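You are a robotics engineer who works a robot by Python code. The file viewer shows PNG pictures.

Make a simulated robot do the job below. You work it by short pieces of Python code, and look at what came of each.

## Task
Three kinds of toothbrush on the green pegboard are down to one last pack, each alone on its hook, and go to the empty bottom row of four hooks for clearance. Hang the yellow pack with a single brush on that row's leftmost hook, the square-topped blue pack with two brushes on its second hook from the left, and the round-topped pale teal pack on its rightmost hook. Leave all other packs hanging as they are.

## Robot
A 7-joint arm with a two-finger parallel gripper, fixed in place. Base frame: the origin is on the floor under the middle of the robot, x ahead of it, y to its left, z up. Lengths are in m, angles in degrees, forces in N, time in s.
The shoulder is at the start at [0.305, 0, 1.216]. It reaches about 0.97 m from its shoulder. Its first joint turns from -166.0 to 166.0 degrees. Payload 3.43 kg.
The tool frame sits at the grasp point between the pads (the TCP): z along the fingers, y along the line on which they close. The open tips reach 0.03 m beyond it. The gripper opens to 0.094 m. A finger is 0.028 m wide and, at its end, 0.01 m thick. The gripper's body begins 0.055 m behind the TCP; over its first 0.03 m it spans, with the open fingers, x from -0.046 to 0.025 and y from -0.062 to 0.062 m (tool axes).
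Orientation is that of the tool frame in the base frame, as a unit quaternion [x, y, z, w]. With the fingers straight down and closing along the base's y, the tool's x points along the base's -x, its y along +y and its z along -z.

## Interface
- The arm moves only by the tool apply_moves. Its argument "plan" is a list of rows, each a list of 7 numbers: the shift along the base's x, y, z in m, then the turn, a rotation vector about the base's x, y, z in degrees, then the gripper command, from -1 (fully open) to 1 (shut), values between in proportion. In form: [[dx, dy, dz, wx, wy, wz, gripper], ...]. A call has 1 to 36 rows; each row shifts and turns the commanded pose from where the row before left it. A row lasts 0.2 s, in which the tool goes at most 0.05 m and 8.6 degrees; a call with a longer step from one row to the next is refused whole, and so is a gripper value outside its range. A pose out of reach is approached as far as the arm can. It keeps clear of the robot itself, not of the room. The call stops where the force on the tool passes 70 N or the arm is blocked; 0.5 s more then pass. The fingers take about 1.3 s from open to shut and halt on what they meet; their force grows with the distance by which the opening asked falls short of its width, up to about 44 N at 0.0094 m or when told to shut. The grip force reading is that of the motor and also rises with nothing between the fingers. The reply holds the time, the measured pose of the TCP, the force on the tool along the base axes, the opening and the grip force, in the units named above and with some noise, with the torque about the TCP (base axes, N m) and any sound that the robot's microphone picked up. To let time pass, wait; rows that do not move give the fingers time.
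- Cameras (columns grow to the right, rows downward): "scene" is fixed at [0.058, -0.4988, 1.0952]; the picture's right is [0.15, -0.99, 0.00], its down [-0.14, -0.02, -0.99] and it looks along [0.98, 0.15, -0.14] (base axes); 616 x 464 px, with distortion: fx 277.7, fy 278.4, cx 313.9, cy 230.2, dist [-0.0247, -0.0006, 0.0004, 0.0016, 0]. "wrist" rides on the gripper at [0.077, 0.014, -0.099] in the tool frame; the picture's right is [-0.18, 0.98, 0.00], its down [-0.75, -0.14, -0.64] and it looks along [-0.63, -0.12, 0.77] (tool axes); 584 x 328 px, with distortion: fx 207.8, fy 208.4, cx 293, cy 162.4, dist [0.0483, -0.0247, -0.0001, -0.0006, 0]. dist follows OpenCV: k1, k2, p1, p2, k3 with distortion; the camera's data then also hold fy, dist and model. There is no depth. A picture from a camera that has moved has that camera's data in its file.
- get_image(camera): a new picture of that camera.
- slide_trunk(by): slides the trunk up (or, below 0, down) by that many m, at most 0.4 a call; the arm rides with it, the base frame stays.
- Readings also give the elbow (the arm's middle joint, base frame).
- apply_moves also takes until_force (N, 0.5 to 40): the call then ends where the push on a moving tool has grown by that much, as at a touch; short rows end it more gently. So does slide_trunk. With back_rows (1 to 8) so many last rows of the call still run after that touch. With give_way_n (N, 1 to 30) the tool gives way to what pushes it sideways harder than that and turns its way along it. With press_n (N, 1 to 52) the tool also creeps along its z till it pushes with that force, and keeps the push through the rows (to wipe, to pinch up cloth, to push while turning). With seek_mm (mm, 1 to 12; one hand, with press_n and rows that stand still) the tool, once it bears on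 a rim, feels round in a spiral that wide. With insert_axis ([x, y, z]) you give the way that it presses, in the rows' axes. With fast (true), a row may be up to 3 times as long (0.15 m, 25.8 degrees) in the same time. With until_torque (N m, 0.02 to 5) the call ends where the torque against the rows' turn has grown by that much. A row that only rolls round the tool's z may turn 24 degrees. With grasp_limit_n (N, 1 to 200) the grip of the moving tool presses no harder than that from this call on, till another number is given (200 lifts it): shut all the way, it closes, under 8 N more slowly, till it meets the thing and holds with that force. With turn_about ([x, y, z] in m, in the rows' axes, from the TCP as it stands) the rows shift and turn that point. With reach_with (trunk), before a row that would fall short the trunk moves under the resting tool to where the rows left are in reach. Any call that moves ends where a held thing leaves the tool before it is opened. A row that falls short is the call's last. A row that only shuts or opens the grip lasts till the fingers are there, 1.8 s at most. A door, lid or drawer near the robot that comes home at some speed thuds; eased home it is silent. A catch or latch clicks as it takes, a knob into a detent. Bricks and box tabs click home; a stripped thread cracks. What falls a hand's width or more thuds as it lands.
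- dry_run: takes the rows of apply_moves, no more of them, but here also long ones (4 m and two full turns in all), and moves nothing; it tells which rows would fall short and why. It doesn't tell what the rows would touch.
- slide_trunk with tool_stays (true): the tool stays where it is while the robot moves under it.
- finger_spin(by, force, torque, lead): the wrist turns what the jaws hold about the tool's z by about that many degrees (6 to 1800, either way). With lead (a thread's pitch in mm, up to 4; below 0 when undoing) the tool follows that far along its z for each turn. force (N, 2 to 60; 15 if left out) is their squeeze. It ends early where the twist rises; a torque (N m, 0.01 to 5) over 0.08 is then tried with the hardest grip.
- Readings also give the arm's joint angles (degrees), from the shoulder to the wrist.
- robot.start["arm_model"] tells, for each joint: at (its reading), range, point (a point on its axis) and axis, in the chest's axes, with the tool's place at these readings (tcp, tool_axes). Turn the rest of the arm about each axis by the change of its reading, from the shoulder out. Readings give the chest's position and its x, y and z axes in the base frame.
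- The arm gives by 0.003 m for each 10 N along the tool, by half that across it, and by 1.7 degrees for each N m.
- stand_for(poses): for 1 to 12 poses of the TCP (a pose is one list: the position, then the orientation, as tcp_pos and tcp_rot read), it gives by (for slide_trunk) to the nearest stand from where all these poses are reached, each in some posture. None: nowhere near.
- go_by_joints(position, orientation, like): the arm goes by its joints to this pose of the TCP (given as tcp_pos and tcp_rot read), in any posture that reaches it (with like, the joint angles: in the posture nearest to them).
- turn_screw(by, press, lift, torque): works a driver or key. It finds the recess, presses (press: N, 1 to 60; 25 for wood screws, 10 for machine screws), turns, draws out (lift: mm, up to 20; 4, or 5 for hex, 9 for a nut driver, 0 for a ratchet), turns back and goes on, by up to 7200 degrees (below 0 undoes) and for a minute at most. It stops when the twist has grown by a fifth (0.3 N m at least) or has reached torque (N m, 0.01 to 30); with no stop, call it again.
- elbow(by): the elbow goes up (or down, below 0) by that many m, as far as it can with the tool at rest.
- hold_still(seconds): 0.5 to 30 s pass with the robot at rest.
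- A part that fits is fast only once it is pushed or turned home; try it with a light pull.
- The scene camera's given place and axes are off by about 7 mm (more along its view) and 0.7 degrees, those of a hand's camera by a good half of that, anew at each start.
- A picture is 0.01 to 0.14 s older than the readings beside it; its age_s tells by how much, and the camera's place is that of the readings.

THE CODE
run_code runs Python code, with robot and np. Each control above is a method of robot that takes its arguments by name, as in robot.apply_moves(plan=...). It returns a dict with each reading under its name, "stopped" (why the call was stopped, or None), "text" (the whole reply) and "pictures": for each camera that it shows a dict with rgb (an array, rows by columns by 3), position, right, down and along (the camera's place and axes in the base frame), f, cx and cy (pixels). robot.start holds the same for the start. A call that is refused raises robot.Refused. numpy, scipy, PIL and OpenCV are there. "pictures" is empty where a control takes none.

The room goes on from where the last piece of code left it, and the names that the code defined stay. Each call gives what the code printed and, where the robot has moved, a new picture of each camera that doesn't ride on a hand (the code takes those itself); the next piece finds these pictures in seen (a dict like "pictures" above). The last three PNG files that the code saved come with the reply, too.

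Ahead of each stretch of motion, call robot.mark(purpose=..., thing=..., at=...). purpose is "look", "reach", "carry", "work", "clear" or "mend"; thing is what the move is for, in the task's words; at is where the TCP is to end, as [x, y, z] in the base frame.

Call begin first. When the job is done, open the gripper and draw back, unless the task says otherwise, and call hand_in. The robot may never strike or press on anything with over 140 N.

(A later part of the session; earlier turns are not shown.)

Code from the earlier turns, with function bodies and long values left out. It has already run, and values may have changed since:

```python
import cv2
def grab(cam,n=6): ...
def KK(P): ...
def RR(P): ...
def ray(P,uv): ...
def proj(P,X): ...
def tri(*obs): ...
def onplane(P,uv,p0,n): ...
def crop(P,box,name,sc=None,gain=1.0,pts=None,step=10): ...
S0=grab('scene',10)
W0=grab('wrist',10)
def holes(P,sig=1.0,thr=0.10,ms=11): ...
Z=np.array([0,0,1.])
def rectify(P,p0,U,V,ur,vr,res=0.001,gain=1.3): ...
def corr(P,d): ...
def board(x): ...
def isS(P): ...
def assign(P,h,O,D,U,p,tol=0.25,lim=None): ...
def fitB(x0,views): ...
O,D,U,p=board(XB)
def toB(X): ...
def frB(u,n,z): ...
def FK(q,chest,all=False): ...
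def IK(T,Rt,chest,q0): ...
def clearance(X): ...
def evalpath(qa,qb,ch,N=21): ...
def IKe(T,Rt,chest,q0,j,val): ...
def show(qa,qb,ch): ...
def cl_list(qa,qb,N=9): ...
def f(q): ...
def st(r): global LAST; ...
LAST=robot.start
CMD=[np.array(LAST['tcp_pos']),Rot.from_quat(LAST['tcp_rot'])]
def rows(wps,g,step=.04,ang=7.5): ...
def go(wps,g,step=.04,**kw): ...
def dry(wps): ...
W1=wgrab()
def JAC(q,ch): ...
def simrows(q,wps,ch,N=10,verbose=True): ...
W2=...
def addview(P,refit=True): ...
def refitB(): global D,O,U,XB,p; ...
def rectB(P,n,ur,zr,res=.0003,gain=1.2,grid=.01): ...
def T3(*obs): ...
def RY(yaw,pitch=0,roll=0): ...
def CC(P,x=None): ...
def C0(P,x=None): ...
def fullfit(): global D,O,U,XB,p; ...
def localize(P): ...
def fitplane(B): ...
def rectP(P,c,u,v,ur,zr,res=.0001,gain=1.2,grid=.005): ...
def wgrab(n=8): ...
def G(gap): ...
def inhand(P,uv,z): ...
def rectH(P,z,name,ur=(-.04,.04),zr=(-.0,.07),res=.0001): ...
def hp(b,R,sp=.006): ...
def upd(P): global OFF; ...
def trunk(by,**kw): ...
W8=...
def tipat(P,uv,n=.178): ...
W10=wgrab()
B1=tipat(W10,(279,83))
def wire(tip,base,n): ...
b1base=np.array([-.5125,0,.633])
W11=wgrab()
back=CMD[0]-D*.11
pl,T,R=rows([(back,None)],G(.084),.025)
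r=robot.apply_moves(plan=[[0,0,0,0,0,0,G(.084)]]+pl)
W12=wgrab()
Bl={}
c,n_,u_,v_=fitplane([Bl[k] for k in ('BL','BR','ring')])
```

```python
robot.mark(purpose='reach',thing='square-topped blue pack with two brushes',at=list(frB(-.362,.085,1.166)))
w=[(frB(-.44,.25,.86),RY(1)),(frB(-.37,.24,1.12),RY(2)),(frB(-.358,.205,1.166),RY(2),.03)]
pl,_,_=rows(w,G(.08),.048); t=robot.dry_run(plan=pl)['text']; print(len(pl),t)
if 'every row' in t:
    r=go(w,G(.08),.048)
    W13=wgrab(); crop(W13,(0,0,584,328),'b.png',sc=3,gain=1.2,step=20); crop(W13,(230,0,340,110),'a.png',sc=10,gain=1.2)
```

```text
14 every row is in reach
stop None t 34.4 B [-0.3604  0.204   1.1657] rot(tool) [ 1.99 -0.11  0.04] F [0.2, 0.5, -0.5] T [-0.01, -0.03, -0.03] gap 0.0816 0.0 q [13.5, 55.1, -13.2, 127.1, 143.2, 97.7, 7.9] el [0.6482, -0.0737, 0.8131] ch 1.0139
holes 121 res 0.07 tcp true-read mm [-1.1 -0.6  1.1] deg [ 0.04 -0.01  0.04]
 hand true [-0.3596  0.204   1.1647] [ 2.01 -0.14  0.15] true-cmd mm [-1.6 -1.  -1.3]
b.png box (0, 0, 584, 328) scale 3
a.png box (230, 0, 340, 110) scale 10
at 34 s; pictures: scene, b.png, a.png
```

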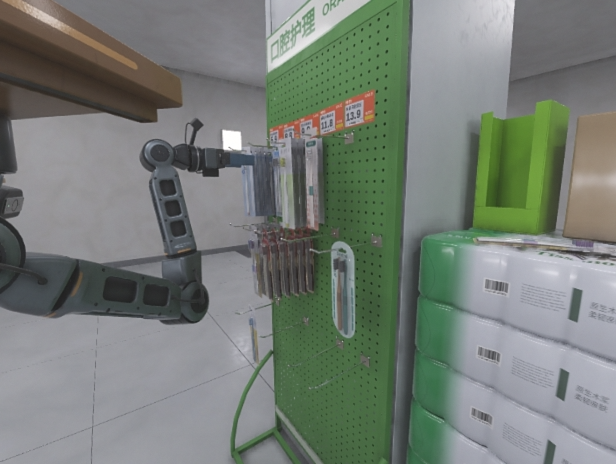

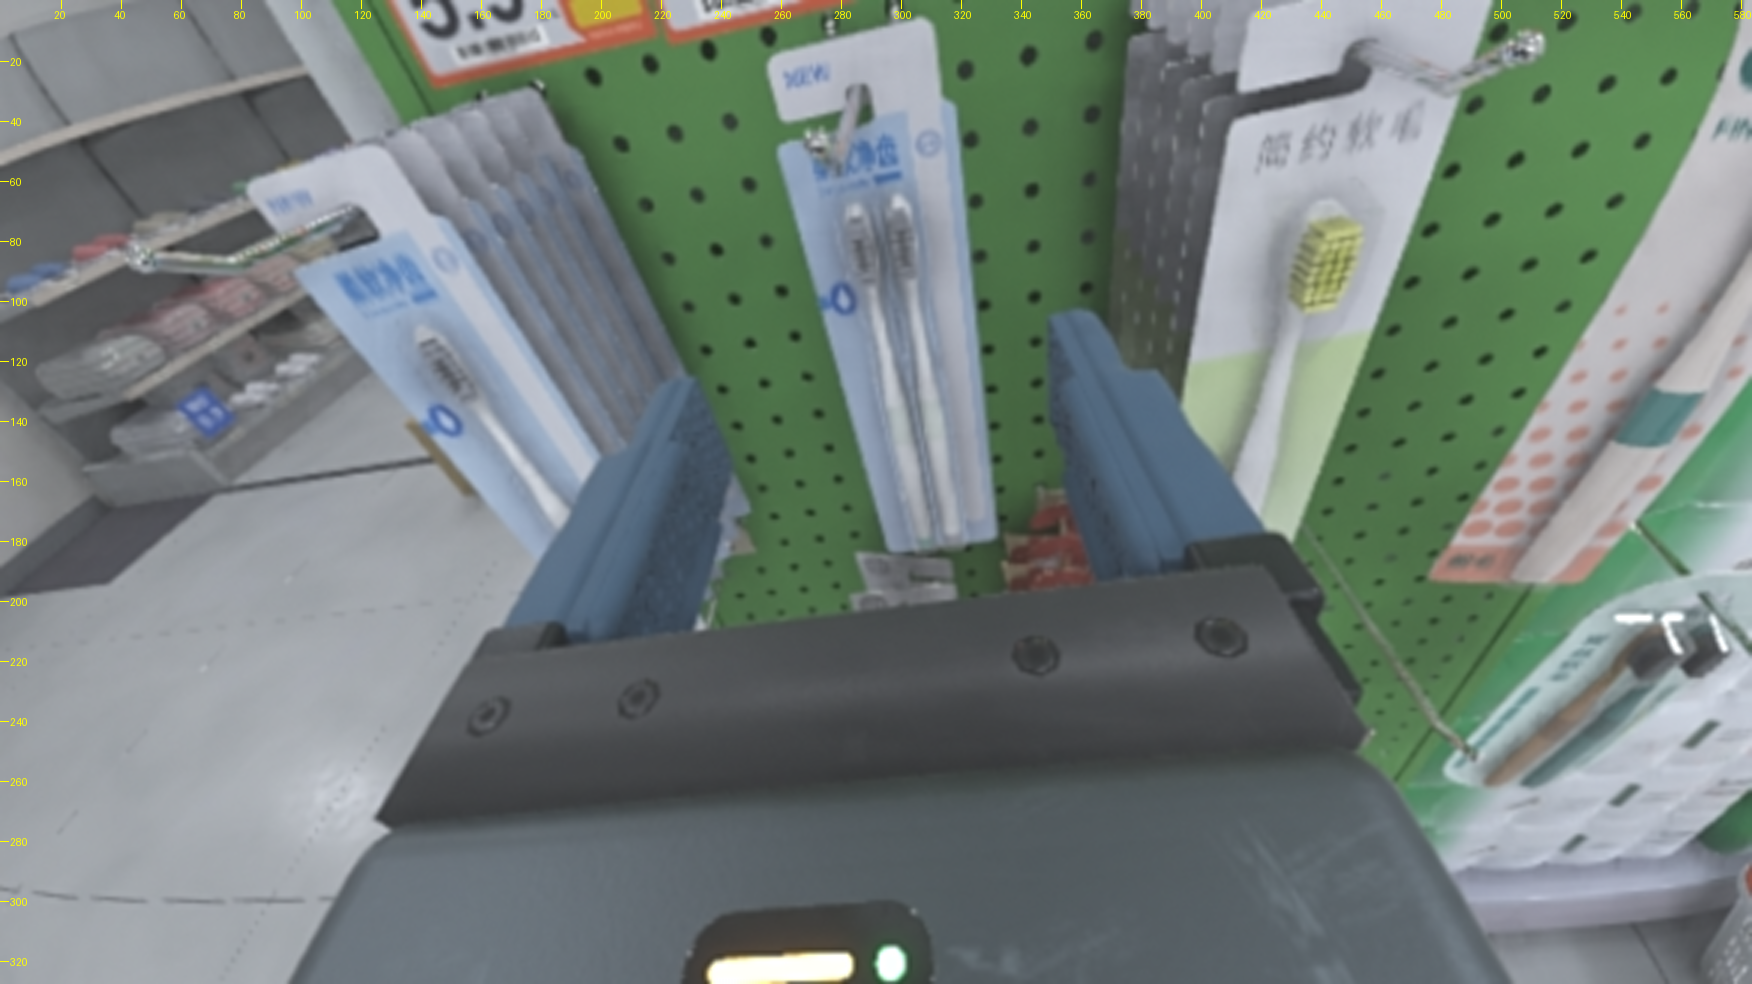

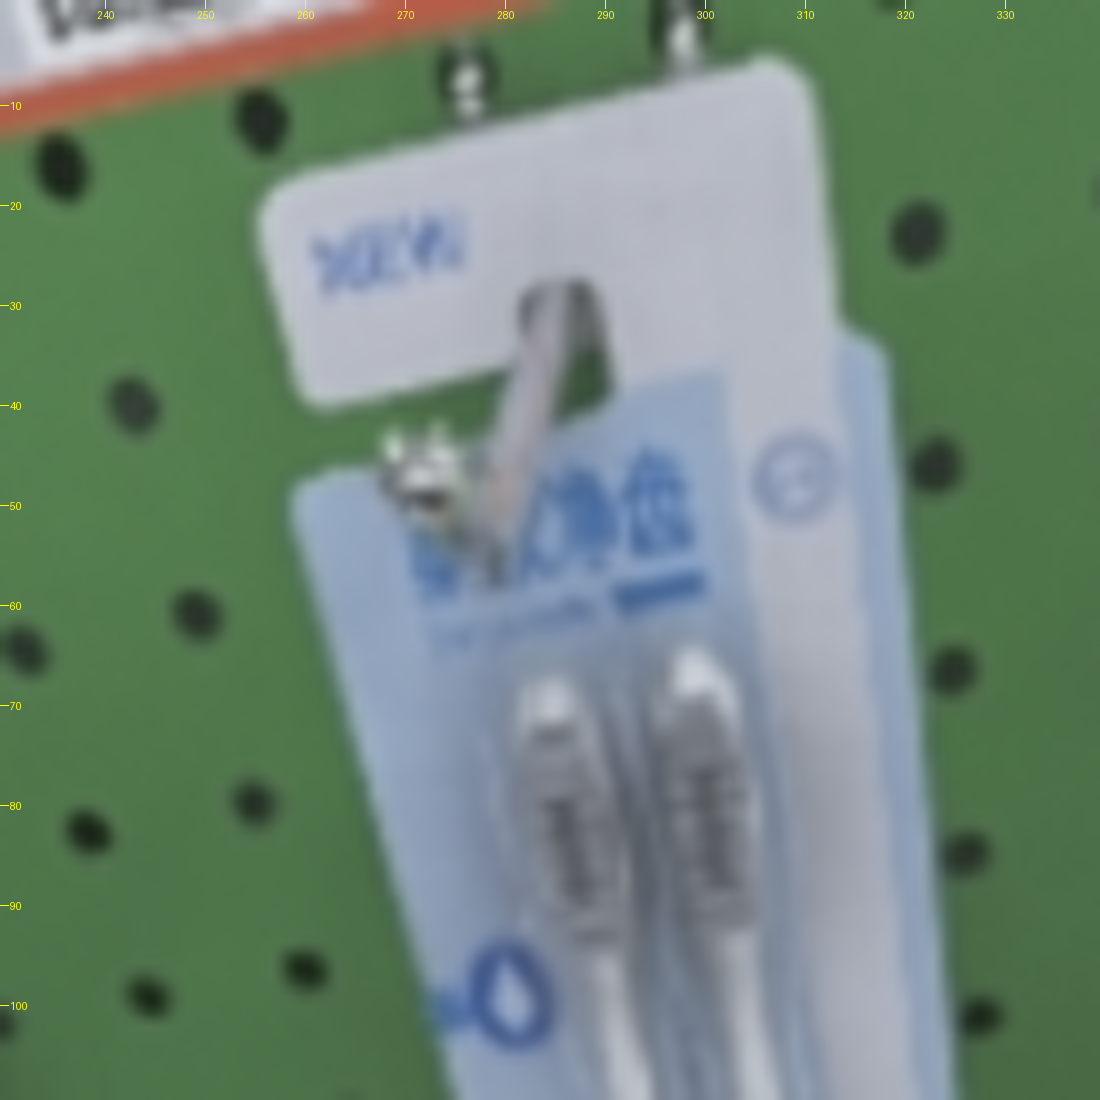

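```python
for k,v in {'tip':[(W13,(271.7,47)),(S0,(248.3,142.4))],'bend':[(W13,(279,55.5)),(S0,(253.3,144.8))],'logo':[(W13,(309,47.3)),(W1,(97.3,222))],'ring':[(W13,(280.5,99)),(W1,(133.7,190.5)),(W2,(329.3,30))],
 'wire':[(W13,(285,30.5)),(W1,(115.3,234.5))],'new':[(W13,(268.3,24.8)),(W1,(127.7,239.3))]}.items():
    Bl[k],e=T3(*v); print(k,Bl[k],e)
c,n_,u_,v_=fitplane([Bl[k] for k in ('BL','BR','ring','logo','new')])
cw=onplane(CC(W13),(285.5,30.3),c,n_); print(toB(cw))
for uv in ((266.5,80),(321,70),(286,34)): print(toB(onplane(CC(W13),uv,c,n_)))
rectP(CC(W13),cw,u_,v_,(-.04,.04),(-.08,.02)).save('a.png')
S13=grab('scene',6); crop(S13,(165,105,275,190),'b.png',sc=10,gain=1.5,pts=proj(CC(S0),[W13['tcpT']+W13['RT']@np.array(x) for x in ([.05,0,-.085],[.05,0,-.1],[0,.04,.03],[.077,.014,-.099])]))
```

```text
tip [-0.3637  0.1636  1.2173] [-0.   0.6  0.  -0.1]
bend [-0.3621  0.1492  1.2102] [ 0.1 -1.8 -0.1  0.3]
logo [-0.3423  0.0694  1.1933] [-0. -0.  0. -0.]
ring [-0.3827  0.0688  1.1457] [ 0.1  0.2 -0.   0.2 -0.   0. ]
wire [-0.3629  0.07    1.2113] [0.1 0.2 0.  0.1]
new [-0.3773  0.0712  1.219 ] [-0.1 -0.3 -0.  -0.2]
yaw 3.4 pitch 2.5
[-0.3624  0.0706  1.2116]
[-0.3928  0.0706  1.1705]
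[-0.3327  0.067   1.1691]
[-0.3625  0.0704  1.2086]
b.png box (165, 105, 275, 190) scale 10
at 34 s; pictures: a.png, b.png
```

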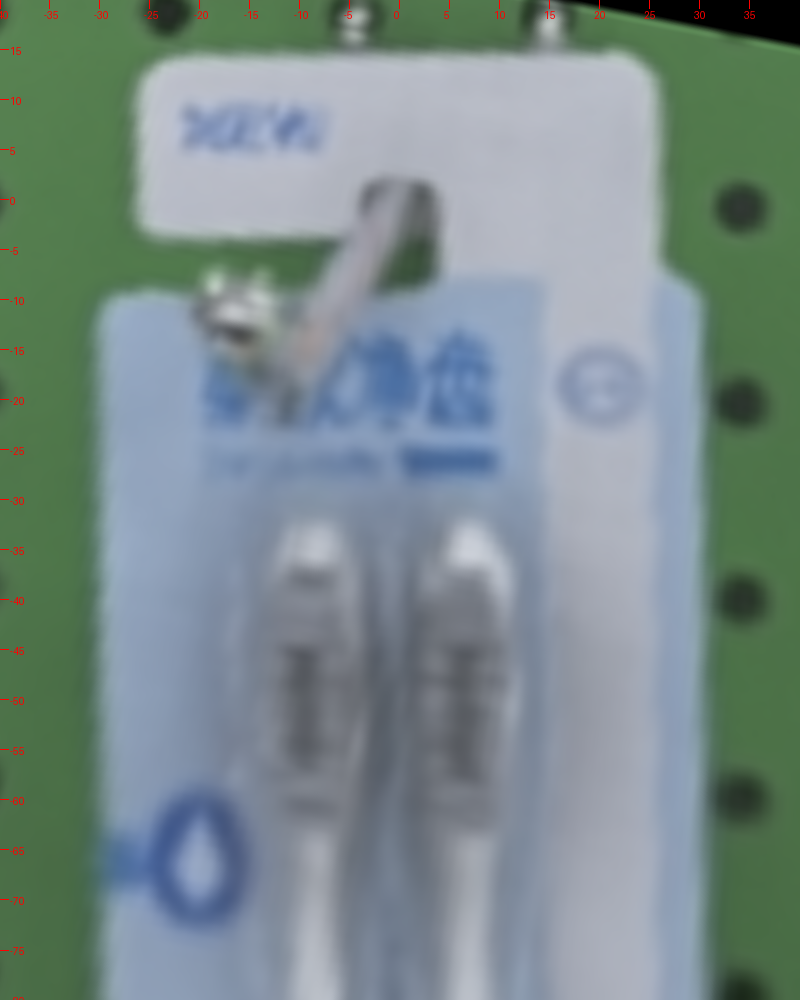

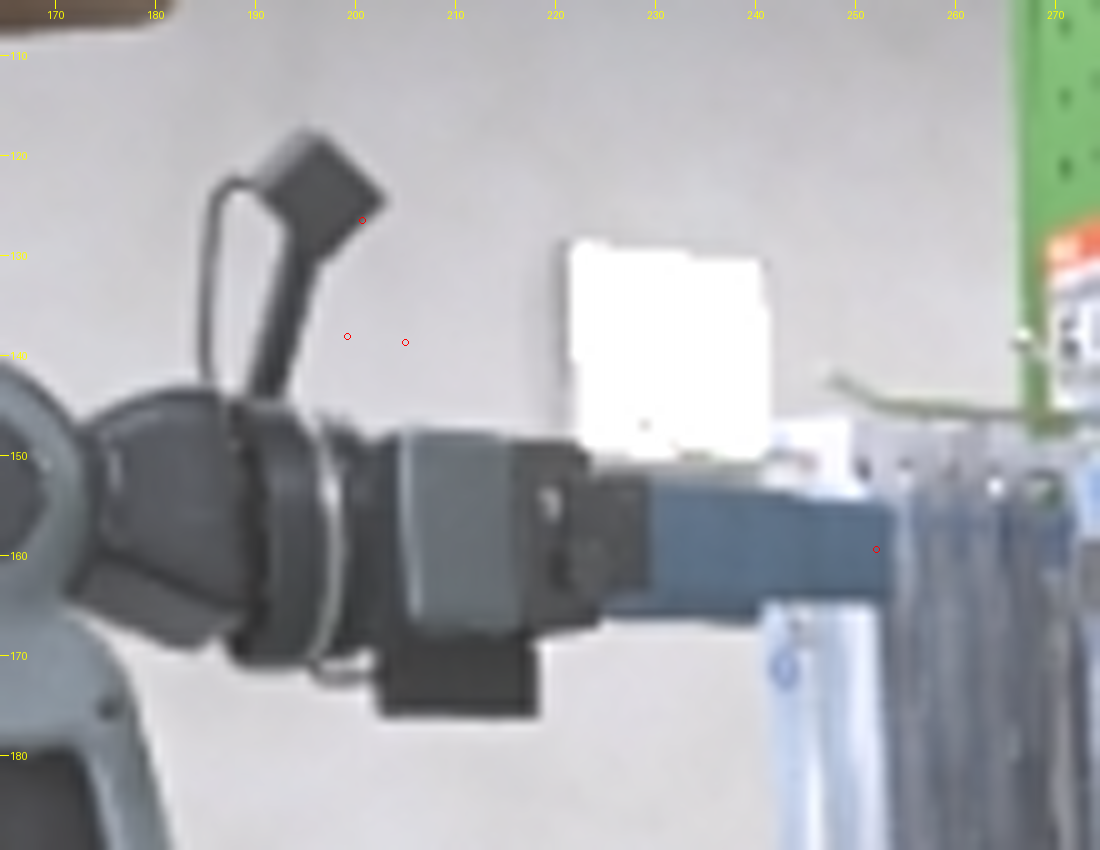

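```python
Rg=RY(3.4); off=W13['tcpT']-CMD[0]
Gb=frB(-.3627,.0687,1.166)-Rg@np.array([0,-.0008,.012])-off
r=go([(Gb,Rg)],G(.08),step=.02)
W14=wgrab(); crop(W14,(140,0,460,220),'a.png',sc=4,gain=1.2,pts=proj(CC(W14),[frB(*Bl[k]) for k in ('tip','logo','ring')]))
for b in ((-.3928,.0706,1.1705),(-.3327,.067,1.1691)): print(W14['RT'].T@(frB(*b)-W14['tcpT']))
```

```text
stop None t 36.2 B [-0.3597  0.0801  1.165 ] rot(tool) [ 3.41 -0.33 -0.05] F [-0.1, 0.0, 1.0] T [0.0, 0.0, 0.04] gap 0.0816 0.0 q [18.6, 57.3, -7.8, 110.2, 152.5, 82.0, 11.7] el [0.6465, -0.11, 0.8289] ch 1.0138
holes 15 res 0.06 tcp true-read mm [-0.8 -0.1 -0.5] deg [0.05 0.01 0.05]
 hand true [-0.3601  0.0802  1.1642] [ 3.27 -0.26  0.04] true-cmd mm [-0.5 -1.5 -3.1]
a.png box (140, 0, 460, 220) scale 4
[ 0.0063 -0.0321  0.0114]
[0.005  0.0281 0.0115]
at 36 s; pictures: scene, a.png
```

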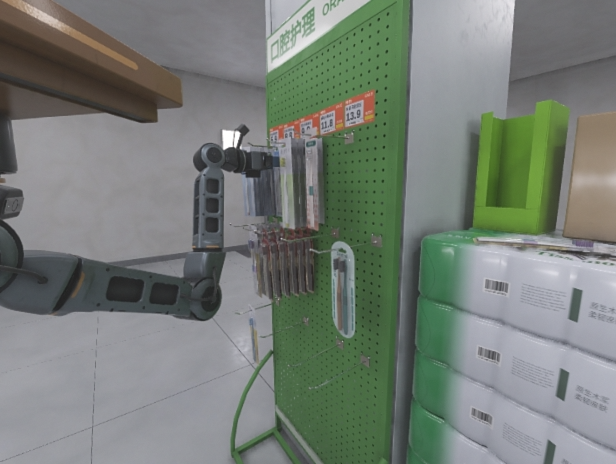

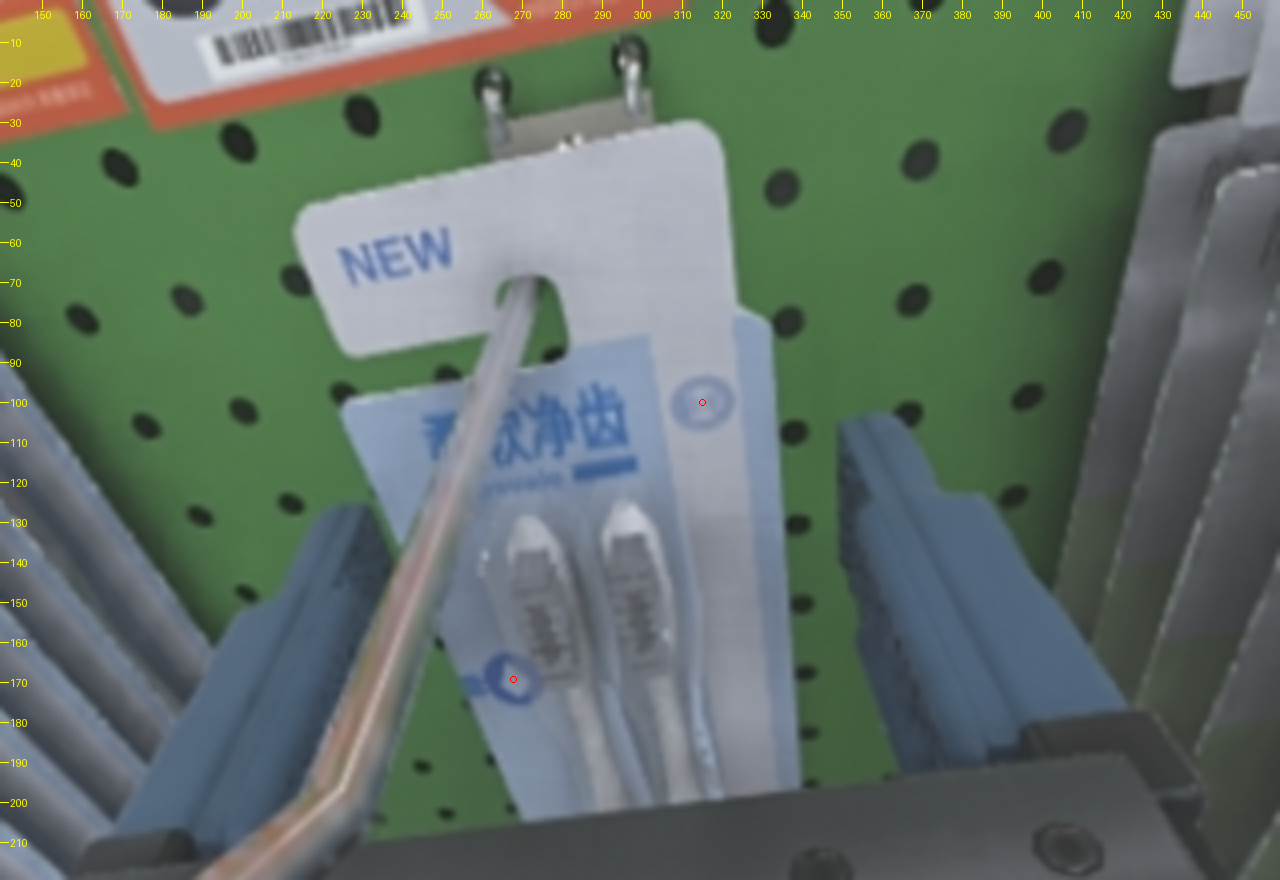

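```python
d=-U*.001
r=robot.apply_moves(plan=[[float(v) for v in d]+[0,0,0,G(.074)],[0,0,0,0,0,0,1]]); st(r); CMD[0]=CMD[0]+d
W15=wgrab(); crop(W15,(100,0,420,290),'a.png',sc=4,gain=1.2,pts=proj(CC(W15),[frB(*Bl[k]) for k in ('tip','logo','ring')])); rectH(W15,.0095,'b.png')
print(T3((W14,(224,198)),(W13,(279,54.5))))
```

```text
stop None t 38.3 B [-0.3613  0.0789  1.1652] rot(tool) [ 3.3   0.05 -0.33] F [-0.2, 0.6, 1.3] T [0.02, 0.0, 0.01] gap 0.0596 9.4 q [18.5, 57.2, -7.9, 110.2, 152.3, 81.6, 11.6] el [0.6463, -0.109, 0.828] ch 1.0138
holes 14 res 0.07 tcp true-read mm [-0.6 -0.   0.5] deg [ 0.05 -0.09  0.  ]
 hand true [-0.3612  0.0801  1.1646] [ 3.35 -0.02 -0.17] true-cmd mm [-0.6 -1.5 -2.7]
a.png box (100, 0, 420, 290) scale 4
(array([-0.3623,  0.1503,  1.2102]), array([ 1.4,  0.5, -0.4, -0.2]))
at 38 s; pictures: scene, a.png, b.png
```

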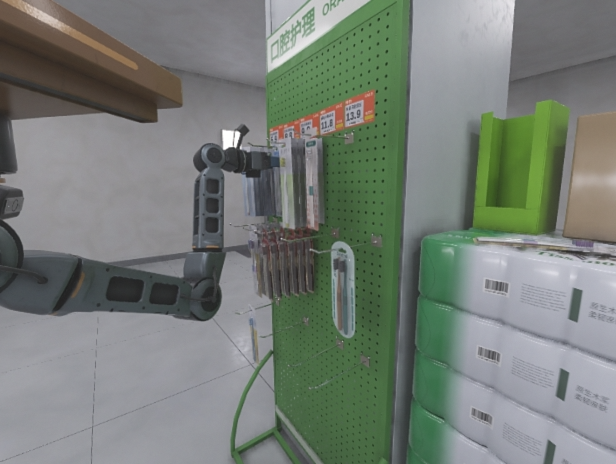

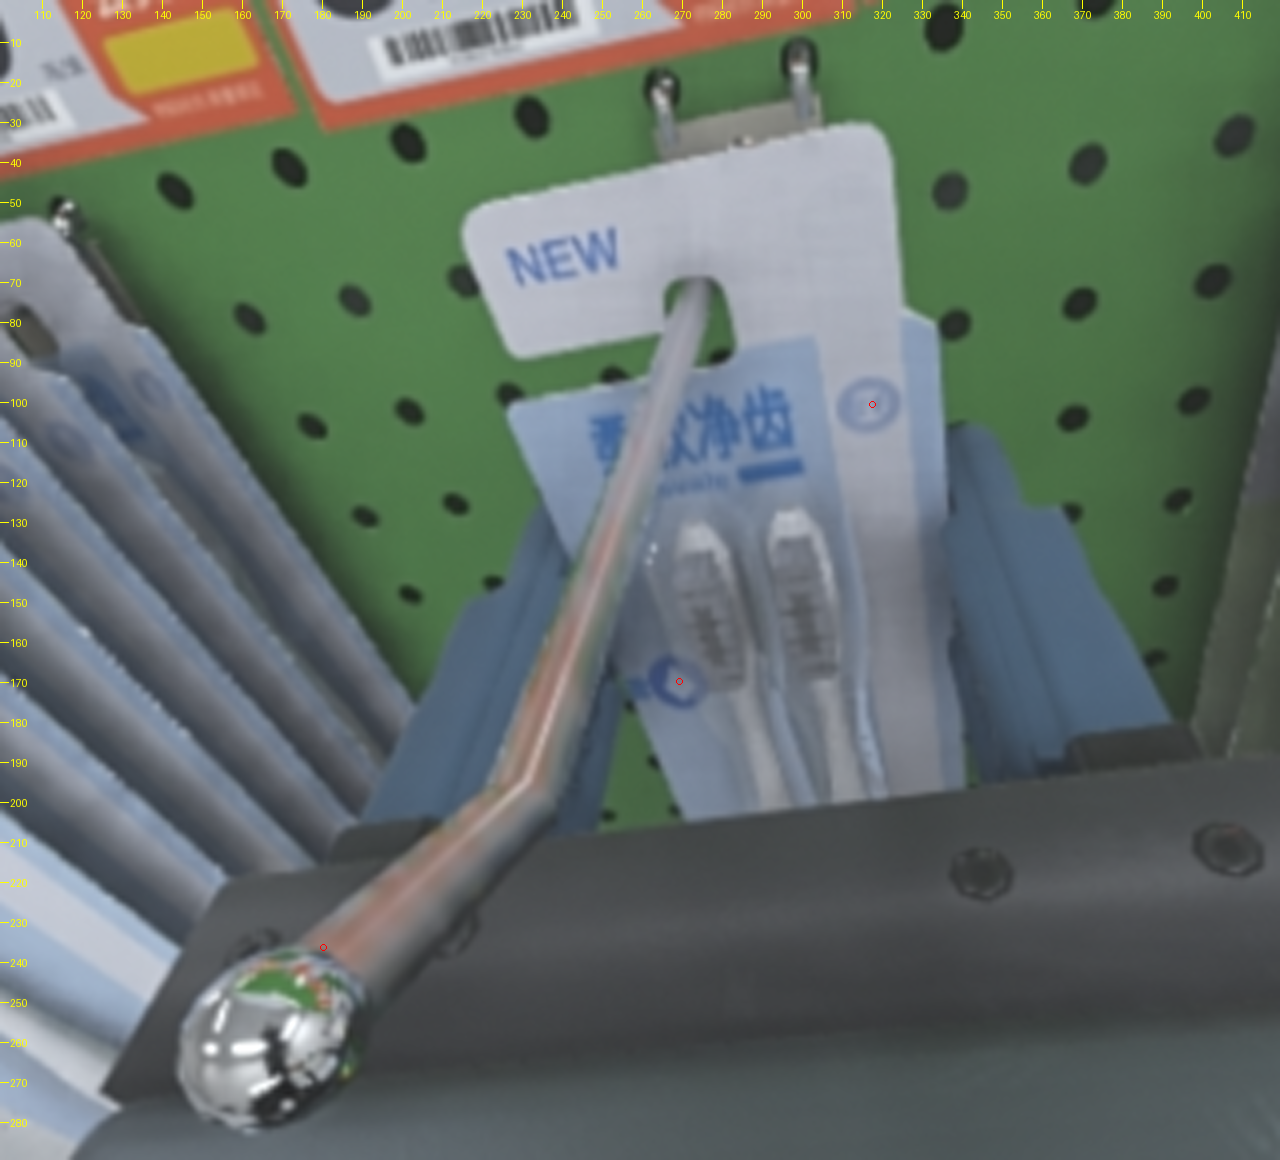

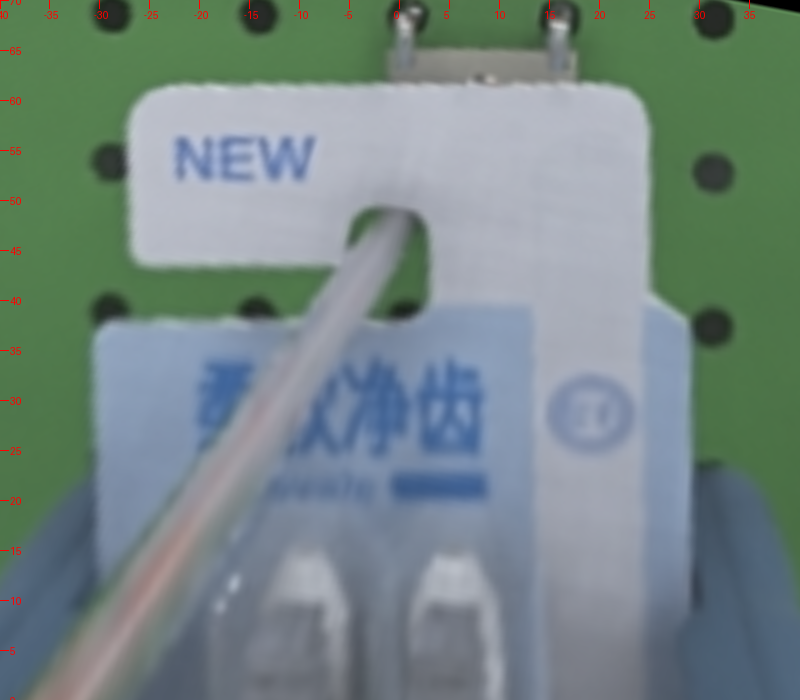

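```python
tip,e=T3((W15,(168.5,259)),(W13,(271.7,47))); bend,e2=T3((W15,(229.5,197.5)),(W13,(279,54.5))); print(tip,e,bend,e2)
H=np.array([.0433,-.0011,.0095]); upd(W15)
robot.mark(purpose='carry',thing='square-topped blue pack with two brushes',at=list(frB(-.309,.122,.587)))
r=go([hp((-.3627,.075,1.2105),RY(3)),hp((bend[0]-.0003,.146,bend[2]-.001),RY(0),.009)],1)
W16=wgrab(); upd(W16); crop(W16,(200,20,350,130),'a.png',sc=8,gain=1.2,pts=proj(CC(W16),frB(*tip)))
```

```text
[-0.3629  0.1675  1.2183] [-0.5 -0.1  0.1  0.1] [-0.3623  0.1503  1.2102] [ 1.3  0.4 -0.4 -0.2]
hole at [-0.363   0.0707  1.2079] OFF [-0.7 -1.5 -2.7]
stop None t 40.5 B [-0.3617  0.1563  1.1667] rot(tool) [-0.11  0.11 -0.04] F [-0.7, -0.2, -0.8] T [0.0, -0.04, -0.02] gap 0.0592 9.1 q [14.6, 55.5, -11.2, 120.0, 143.6, 91.3, 10.3] el [0.6468, -0.0792, 0.8201] ch 1.0145
holes 76 res 0.05 tcp true-read mm [-0.4 -0.1  0.2] deg [-0.01  0.01  0.08]
 hand true [-0.3623  0.1569  1.1659] [-0.01  0.13  0.01] true-cmd mm [-1.5 -0.1 -2.7]
hole at [-0.3634  0.1475  1.2092] OFF [-1.5 -0.  -2.7]
a.png box (200, 20, 350, 130) scale 8
at 41 s; pictures: scene, a.png
```

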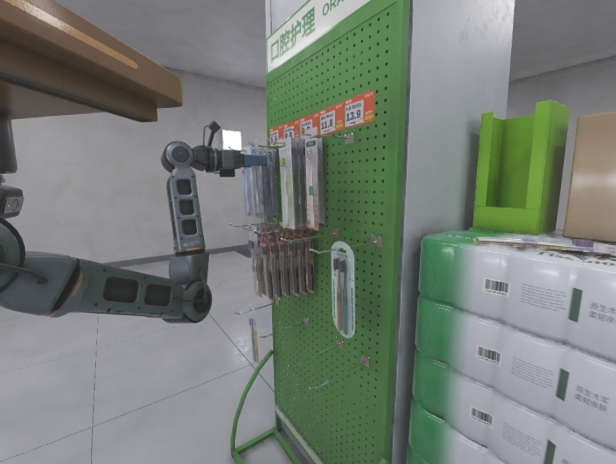

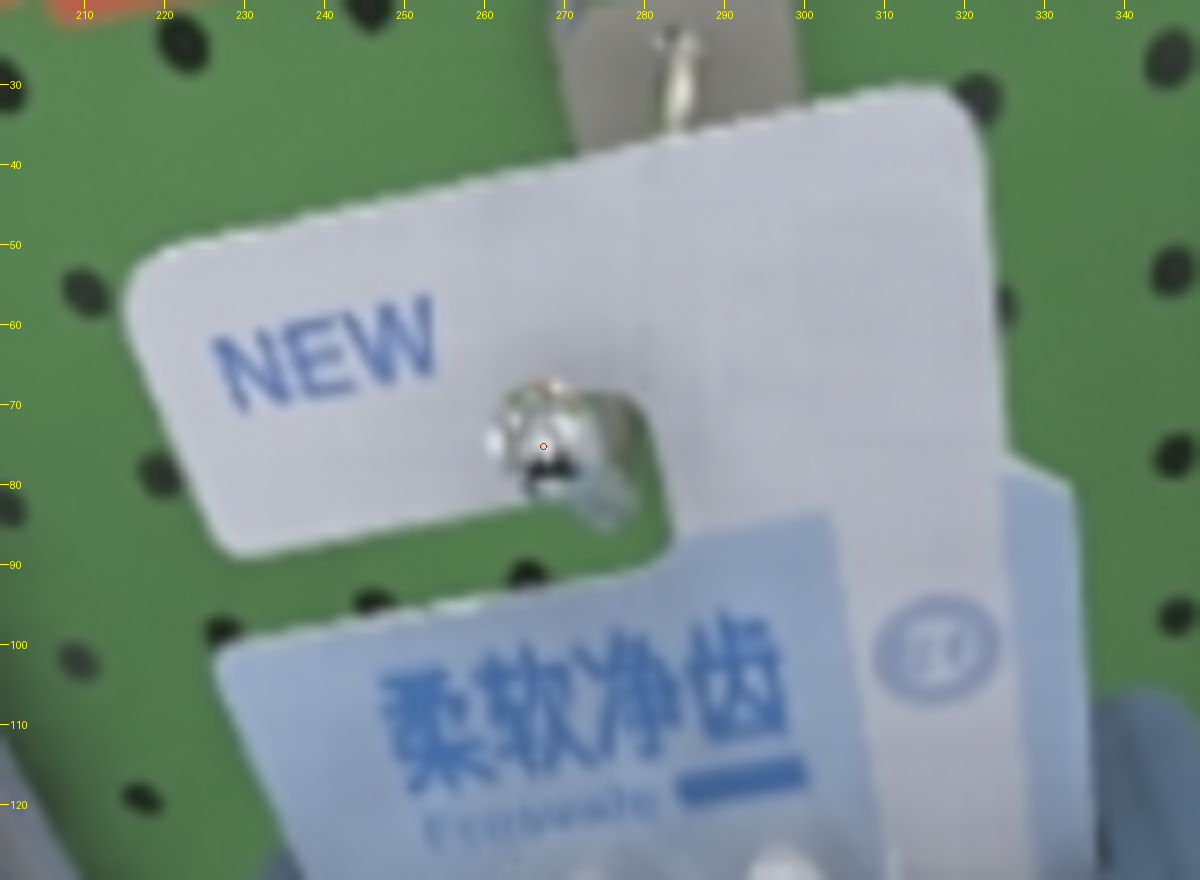

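```python
r=go([hp(tip+[0,0,.0003],RY(0),.005),hp(tip+[0,.008,.0035],RY(0),.005),hp(tip+[.003,.058,.004],RY(0),.02)],1)
W17=wgrab(4); upd(W17)
def slip(Pa,Pb,box=(255,100,325,190)):
    x0,y0,x1,y1=box; a=Pa['rgb'][y0:y1,x0:x1].mean(2).astype(np.float32); b=Pb['rgb'][y0-10:y1+10,x0-10:x1+10].mean(2).astype(np.float32)
    m=cv2.matchTemplate(b,a,cv2.TM_CCOEFF_NORMED); j,i=np.unravel_index(m.argmax(),m.shape); print('slip px',i-10,j-10,m.max()); return max(abs(i-10),abs(j-10))
B2=np.array([-.3075,.178,.639])
w=[hp((-.345,.235,1.05),RY(0),.045),hp((-.305,.228,.72),RY(0),.045),hp(B2+[.0044,.032,.010],RY(0),.025)]
pl,_,_=rows(w+[hp(B2+[0,-.07,-.01],RY(0),.04)],1); t=robot.dry_run(plan=pl)['text']; print(len(pl),t)
if r['stopped'] is None and slip(W16,W17)<=1 and 'every row' in t:
    r=go(w,1)
    W18=wgrab(); upd(W18); slip(W17,W18); crop(W18,(200,20,350,130),'a.png',sc=8,gain=1.2,pts=proj(CC(W18),frB(*B2)))
else: crop(W17,(140,0,460,220),'a.png',sc=4)
```

```text
stop None t 43.0 B [-0.3576  0.2336  1.1806] rot(tool) [ 0.07  0.18 -0.01] F [0.2, -0.4, -0.5] T [-0.01, 0.0, 0.0] gap 0.0592 9.2 q [6.8, 56.8, -9.8, 128.8, 136.2, 99.2, 2.3] el [0.6629, -0.036, 0.8274] ch 1.0126
holes 72 res 0.05 tcp true-read mm [-1.5 -0.6  0.6] deg [-0.02  0.11 -0.01]
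 hand true [-0.3581  0.2336  1.1799] [0.05 0.11 0.  ] true-cmd mm [-0.8 -1.4 -1.8]
hole at [-0.3592  0.2242  1.2232] OFF [-0.8 -1.3 -1.8]
18 every row is in reach
slip px 0 0 0.9851354
stop None t 46.4 B [-0.3012  0.221   0.6056] rot(tool) [-0.08  0.18 -0.01] F [0.1, -1.3, -0.6] T [0.0, -0.02, -0.02] gap 0.0592 9.2 q [13.7, -9.0, -6.8, 104.3, 95.2, 38.4, 81.7] el [0.2821, 0.0108, 0.6128] ch 1.0157
holes 151 res 0.06 tcp true-read mm [-0.2  0.5  0.8] deg [ 0.02  0.13 -0.03]
 hand true [-0.3019  0.2218  0.6053] [-0.08  0.25 -0.  ] true-cmd mm [-0.7  1.  -2.2]
hole at [-0.303   0.2125  0.6486] OFF [-0.7  1.2 -2.2]
slip px 0 0 0.96716535
a.png box (200, 20, 350, 130) scale 8
at 46 s; pictures: scene, a.png
```

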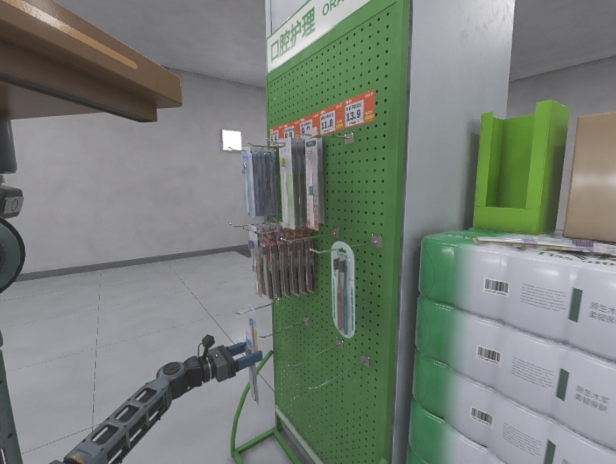

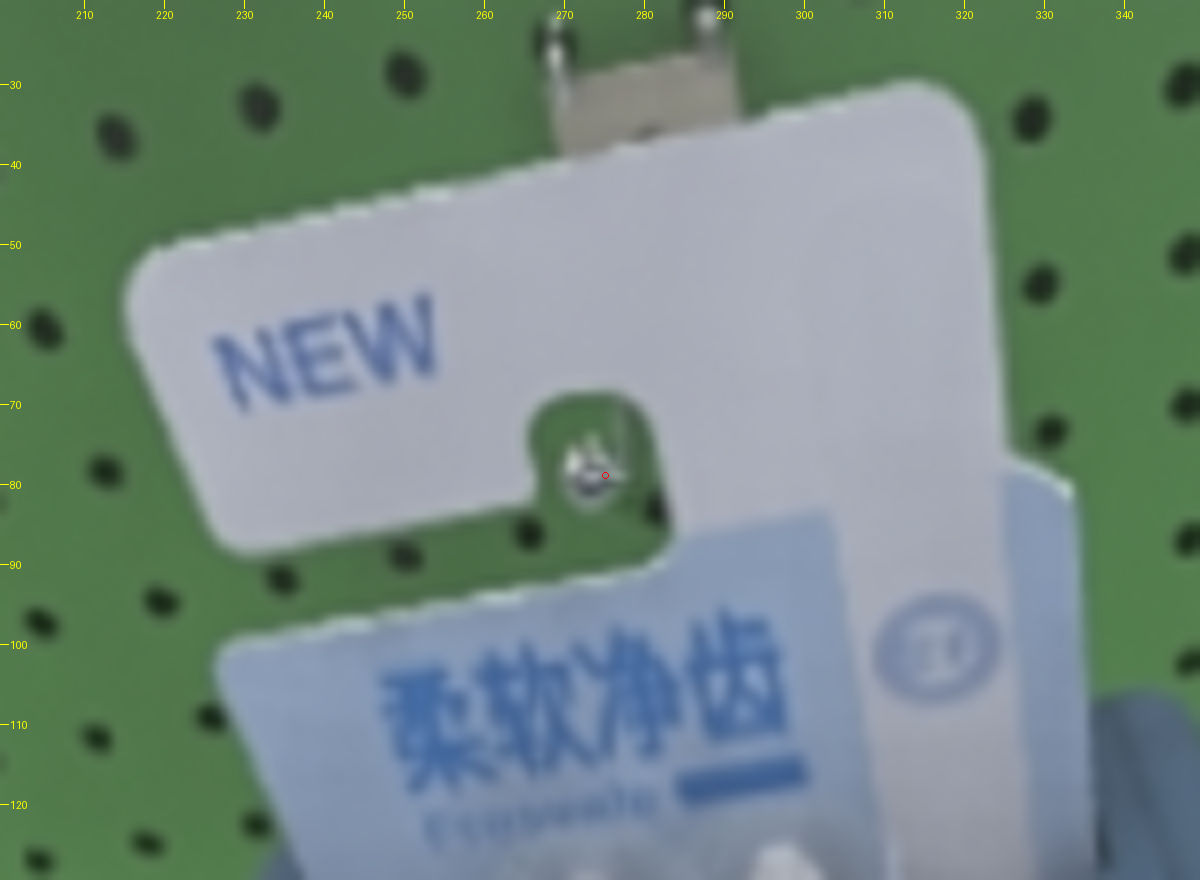

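```python
B2,e=T3((W18,(273.4,78.8)),(W8,(516.8,172))); print(B2,e)
B2=tipat(W18,(273.4,78.8),B2[1]); print(B2)
r=go([hp(B2+[.0008,.009,.0025],RY(0),.008)],1)
W19=wgrab(); upd(W19); crop(W19,(240,50,320,110),'a.png',sc=12,gain=1.2,pts=proj(CC(W19),frB(*B2)))
```

```text
[-0.3085  0.1788  0.6397] [ 0.1 -0.3 -0.1  0.2]
[-0.3086  0.1788  0.6396]
stop None t 47.6 B [-0.3072  0.1958  0.6004] rot(tool) [-0.26  0.26  0.02] F [-0.2, 0.4, 0.1] T [0.06, 0.03, 0.03] gap 0.0592 9.5 q [14.2, -5.6, -6.0, 100.2, 95.1, 37.1, 82.8] el [0.3052, 0.0031, 0.6127] ch 1.0157
holes 160 res 0.06 tcp true-read mm [-1.1 -0.   0.6] deg [-0.04  0.04  0.12]
 hand true [-0.307   0.1961  0.5992] [-0.12  0.14  0.02] true-cmd mm [-1.1 -0.  -1.7]
hole at [-0.3081  0.1867  0.6426] OFF [-1.   0.1 -1.7]
a.png box (240, 50, 320, 110) scale 12
at 48 s; pictures: scene, a.png
```

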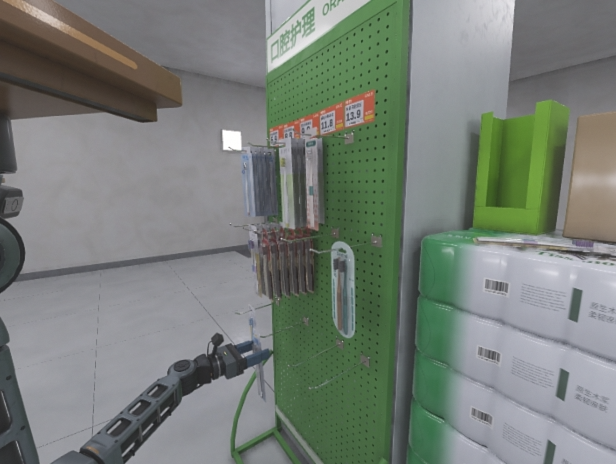

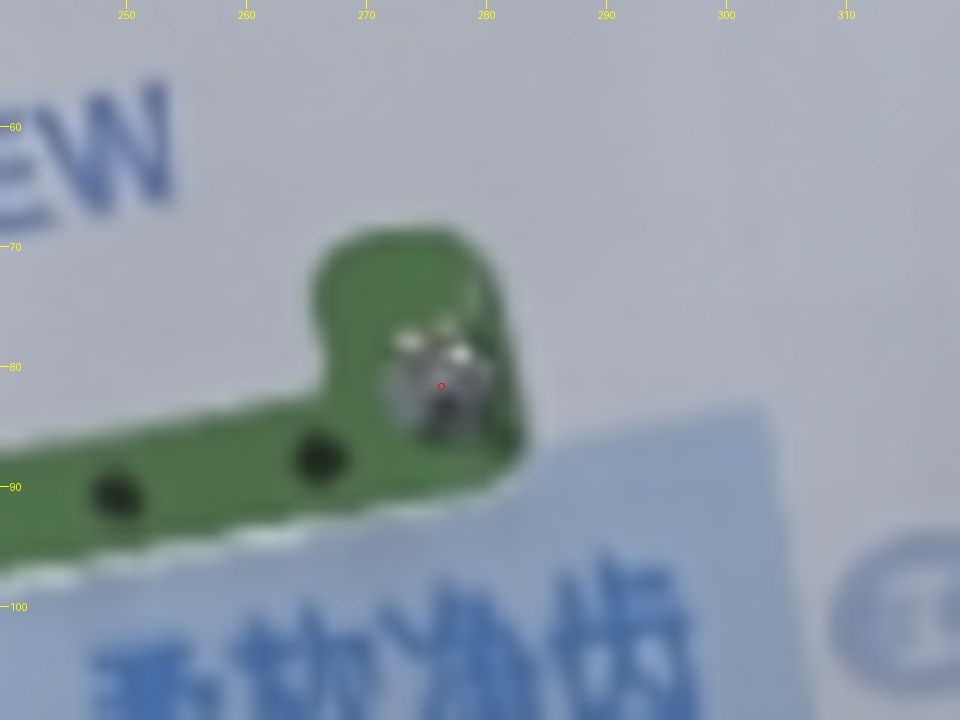

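```python
b2base=np.array([-.3125,0,.633]); print(tipat(W8,(422,99),.003))
r=go([hp(B2,RY(0),.004),hp(wire(B2,b2base,.158),RY(0),.005),hp(wire(B2,b2base,.112),RY(0),.008)],1,until_force=5)
W20=wgrab(); upd(W20); crop(W20,(140,0,460,220),'a.png',sc=4,gain=1.2,pts=proj(CC(W20),frB(*B2)))
```

```text
[-0.3126  0.003   0.6349]
stop None t 51.5 B [-0.3083  0.1201  0.5873] rot(tool) [-0.08  0.18 -0.01] F [0.7, 0.3, -0.6] T [0.0, -0.01, -0.01] gap 0.0592 9.4 q [16.6, 3.7, -3.1, 88.2, 92.9, 31.7, 86.8] el [0.3677, -0.0147, 0.6161] ch 1.0156
holes 144 res 0.07 tcp true-read mm [-1.2  0.4  0. ] deg [ 0.06 -0.    0.04]
 hand true [-0.3092  0.1194  0.5873] [-0.09  0.15  0.02] true-cmd mm [-1.3 -2.  -2.7]
hole at [-0.3103  0.11    0.6306] OFF [-1.2 -1.9 -2.7]
a.png box (140, 0, 460, 220) scale 4
at 51 s; pictures: scene, a.png
```

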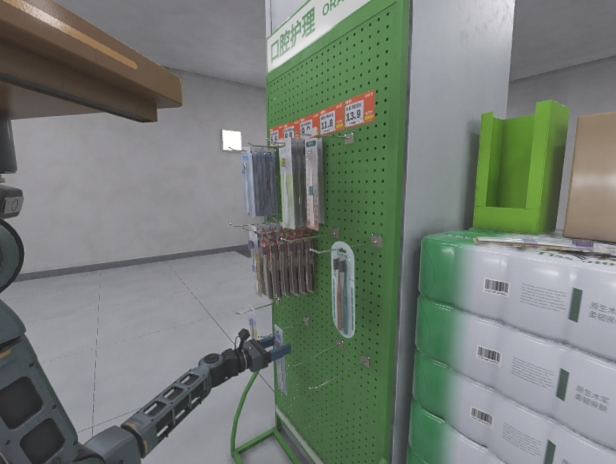

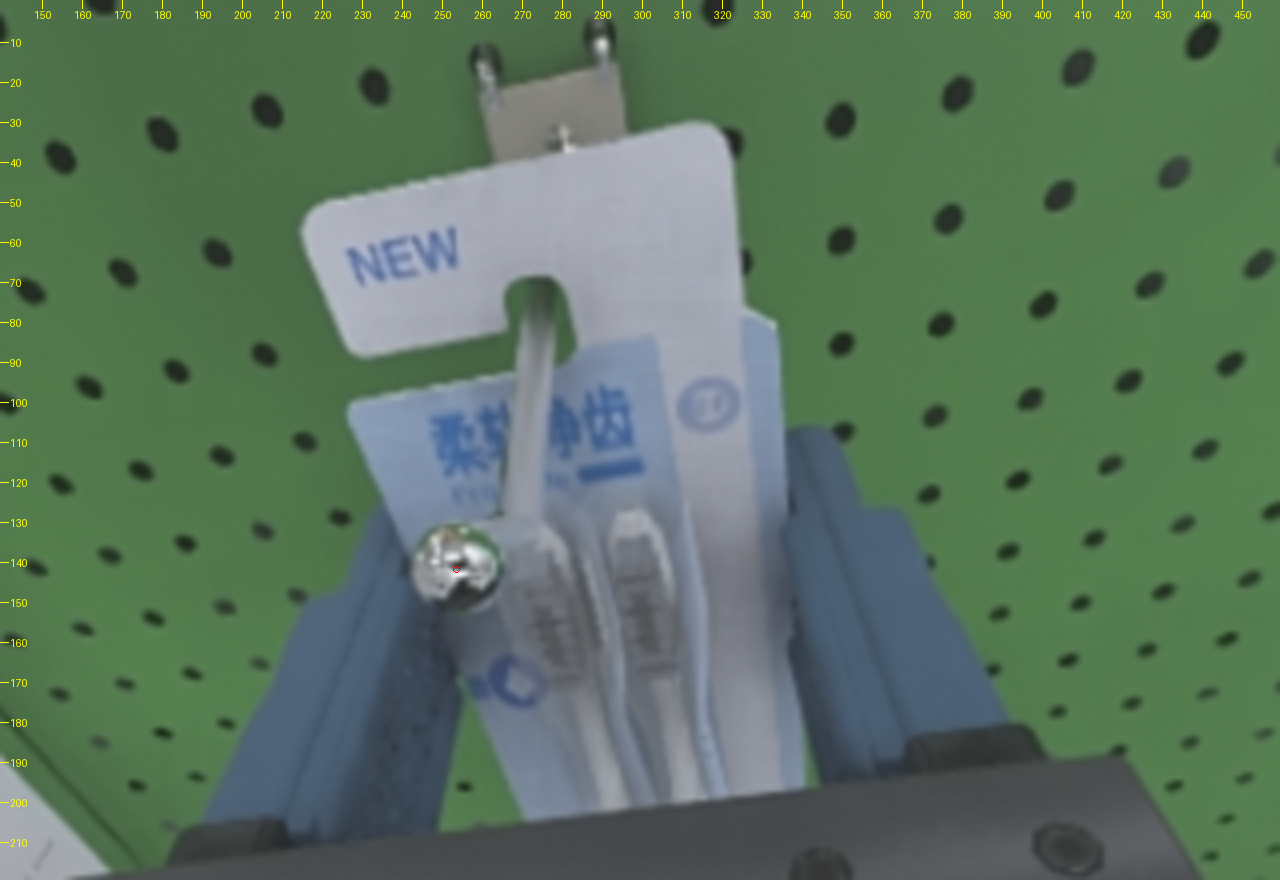

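```python
r=go([(CMD[0]-Z*.003,None)],1)
back=CMD[0]-D*.11
robot.mark(purpose='clear',thing='square-topped blue pack with two brushes',at=list(back))
pl,T,R=rows([(back,None)],-1,.025)
r=robot.apply_moves(plan=[[0,0,0,0,0,0,G(.084)]]+pl); st(r); CMD[:]=[T,R]
W21=wgrab(); crop(W21,(0,0,584,220),'a.png',sc=3,gain=1.2,step=20)
crop(W2,(455,85,570,185),'b.png',sc=10,gain=1.2)
crop(W0,(135,5,245,115),'c.png',sc=10,gain=1.2)
```

```text
stop None t 51.9 B [-0.3099  0.1201  0.5859] rot(tool) [-0.16  0.21 -0.09] F [0.1, -1.2, 0.0] T [-0.01, 0.0, -0.02] gap 0.0592 9.7 q [16.6, 3.6, -3.1, 87.9, 92.2, 31.7, 87.5] el [0.3667, -0.0173, 0.6169] ch 1.0156
stop None t 54.4 B [-0.3082  0.2311  0.5856] rot(tool) [-0.08  0.09 -0.22] F [0.3, -0.7, 0.8] T [-0.03, 0.02, -0.02] gap 0.0938 0.2 q [12.4, -9.2, -7.4, 101.3, 91.2, 40.0, 86.6] el [0.2784, 0.0092, 0.614] ch 1.0157
holes 194 res 0.07 tcp true-read mm [-0.1 -0.3  0.4] deg [-0.01 -0.    0.04]
 hand true [-0.3093  0.2312  0.5847] [-0.09  0.04 -0.13] true-cmd mm [-1.4 -0.2 -2.3]
a.png box (0, 0, 584, 220) scale 3
b.png box (455, 85, 570, 185) scale 10
c.png box (135, 5, 245, 115) scale 10
at 54 s; pictures: scene, a.png, b.png, c.png
```

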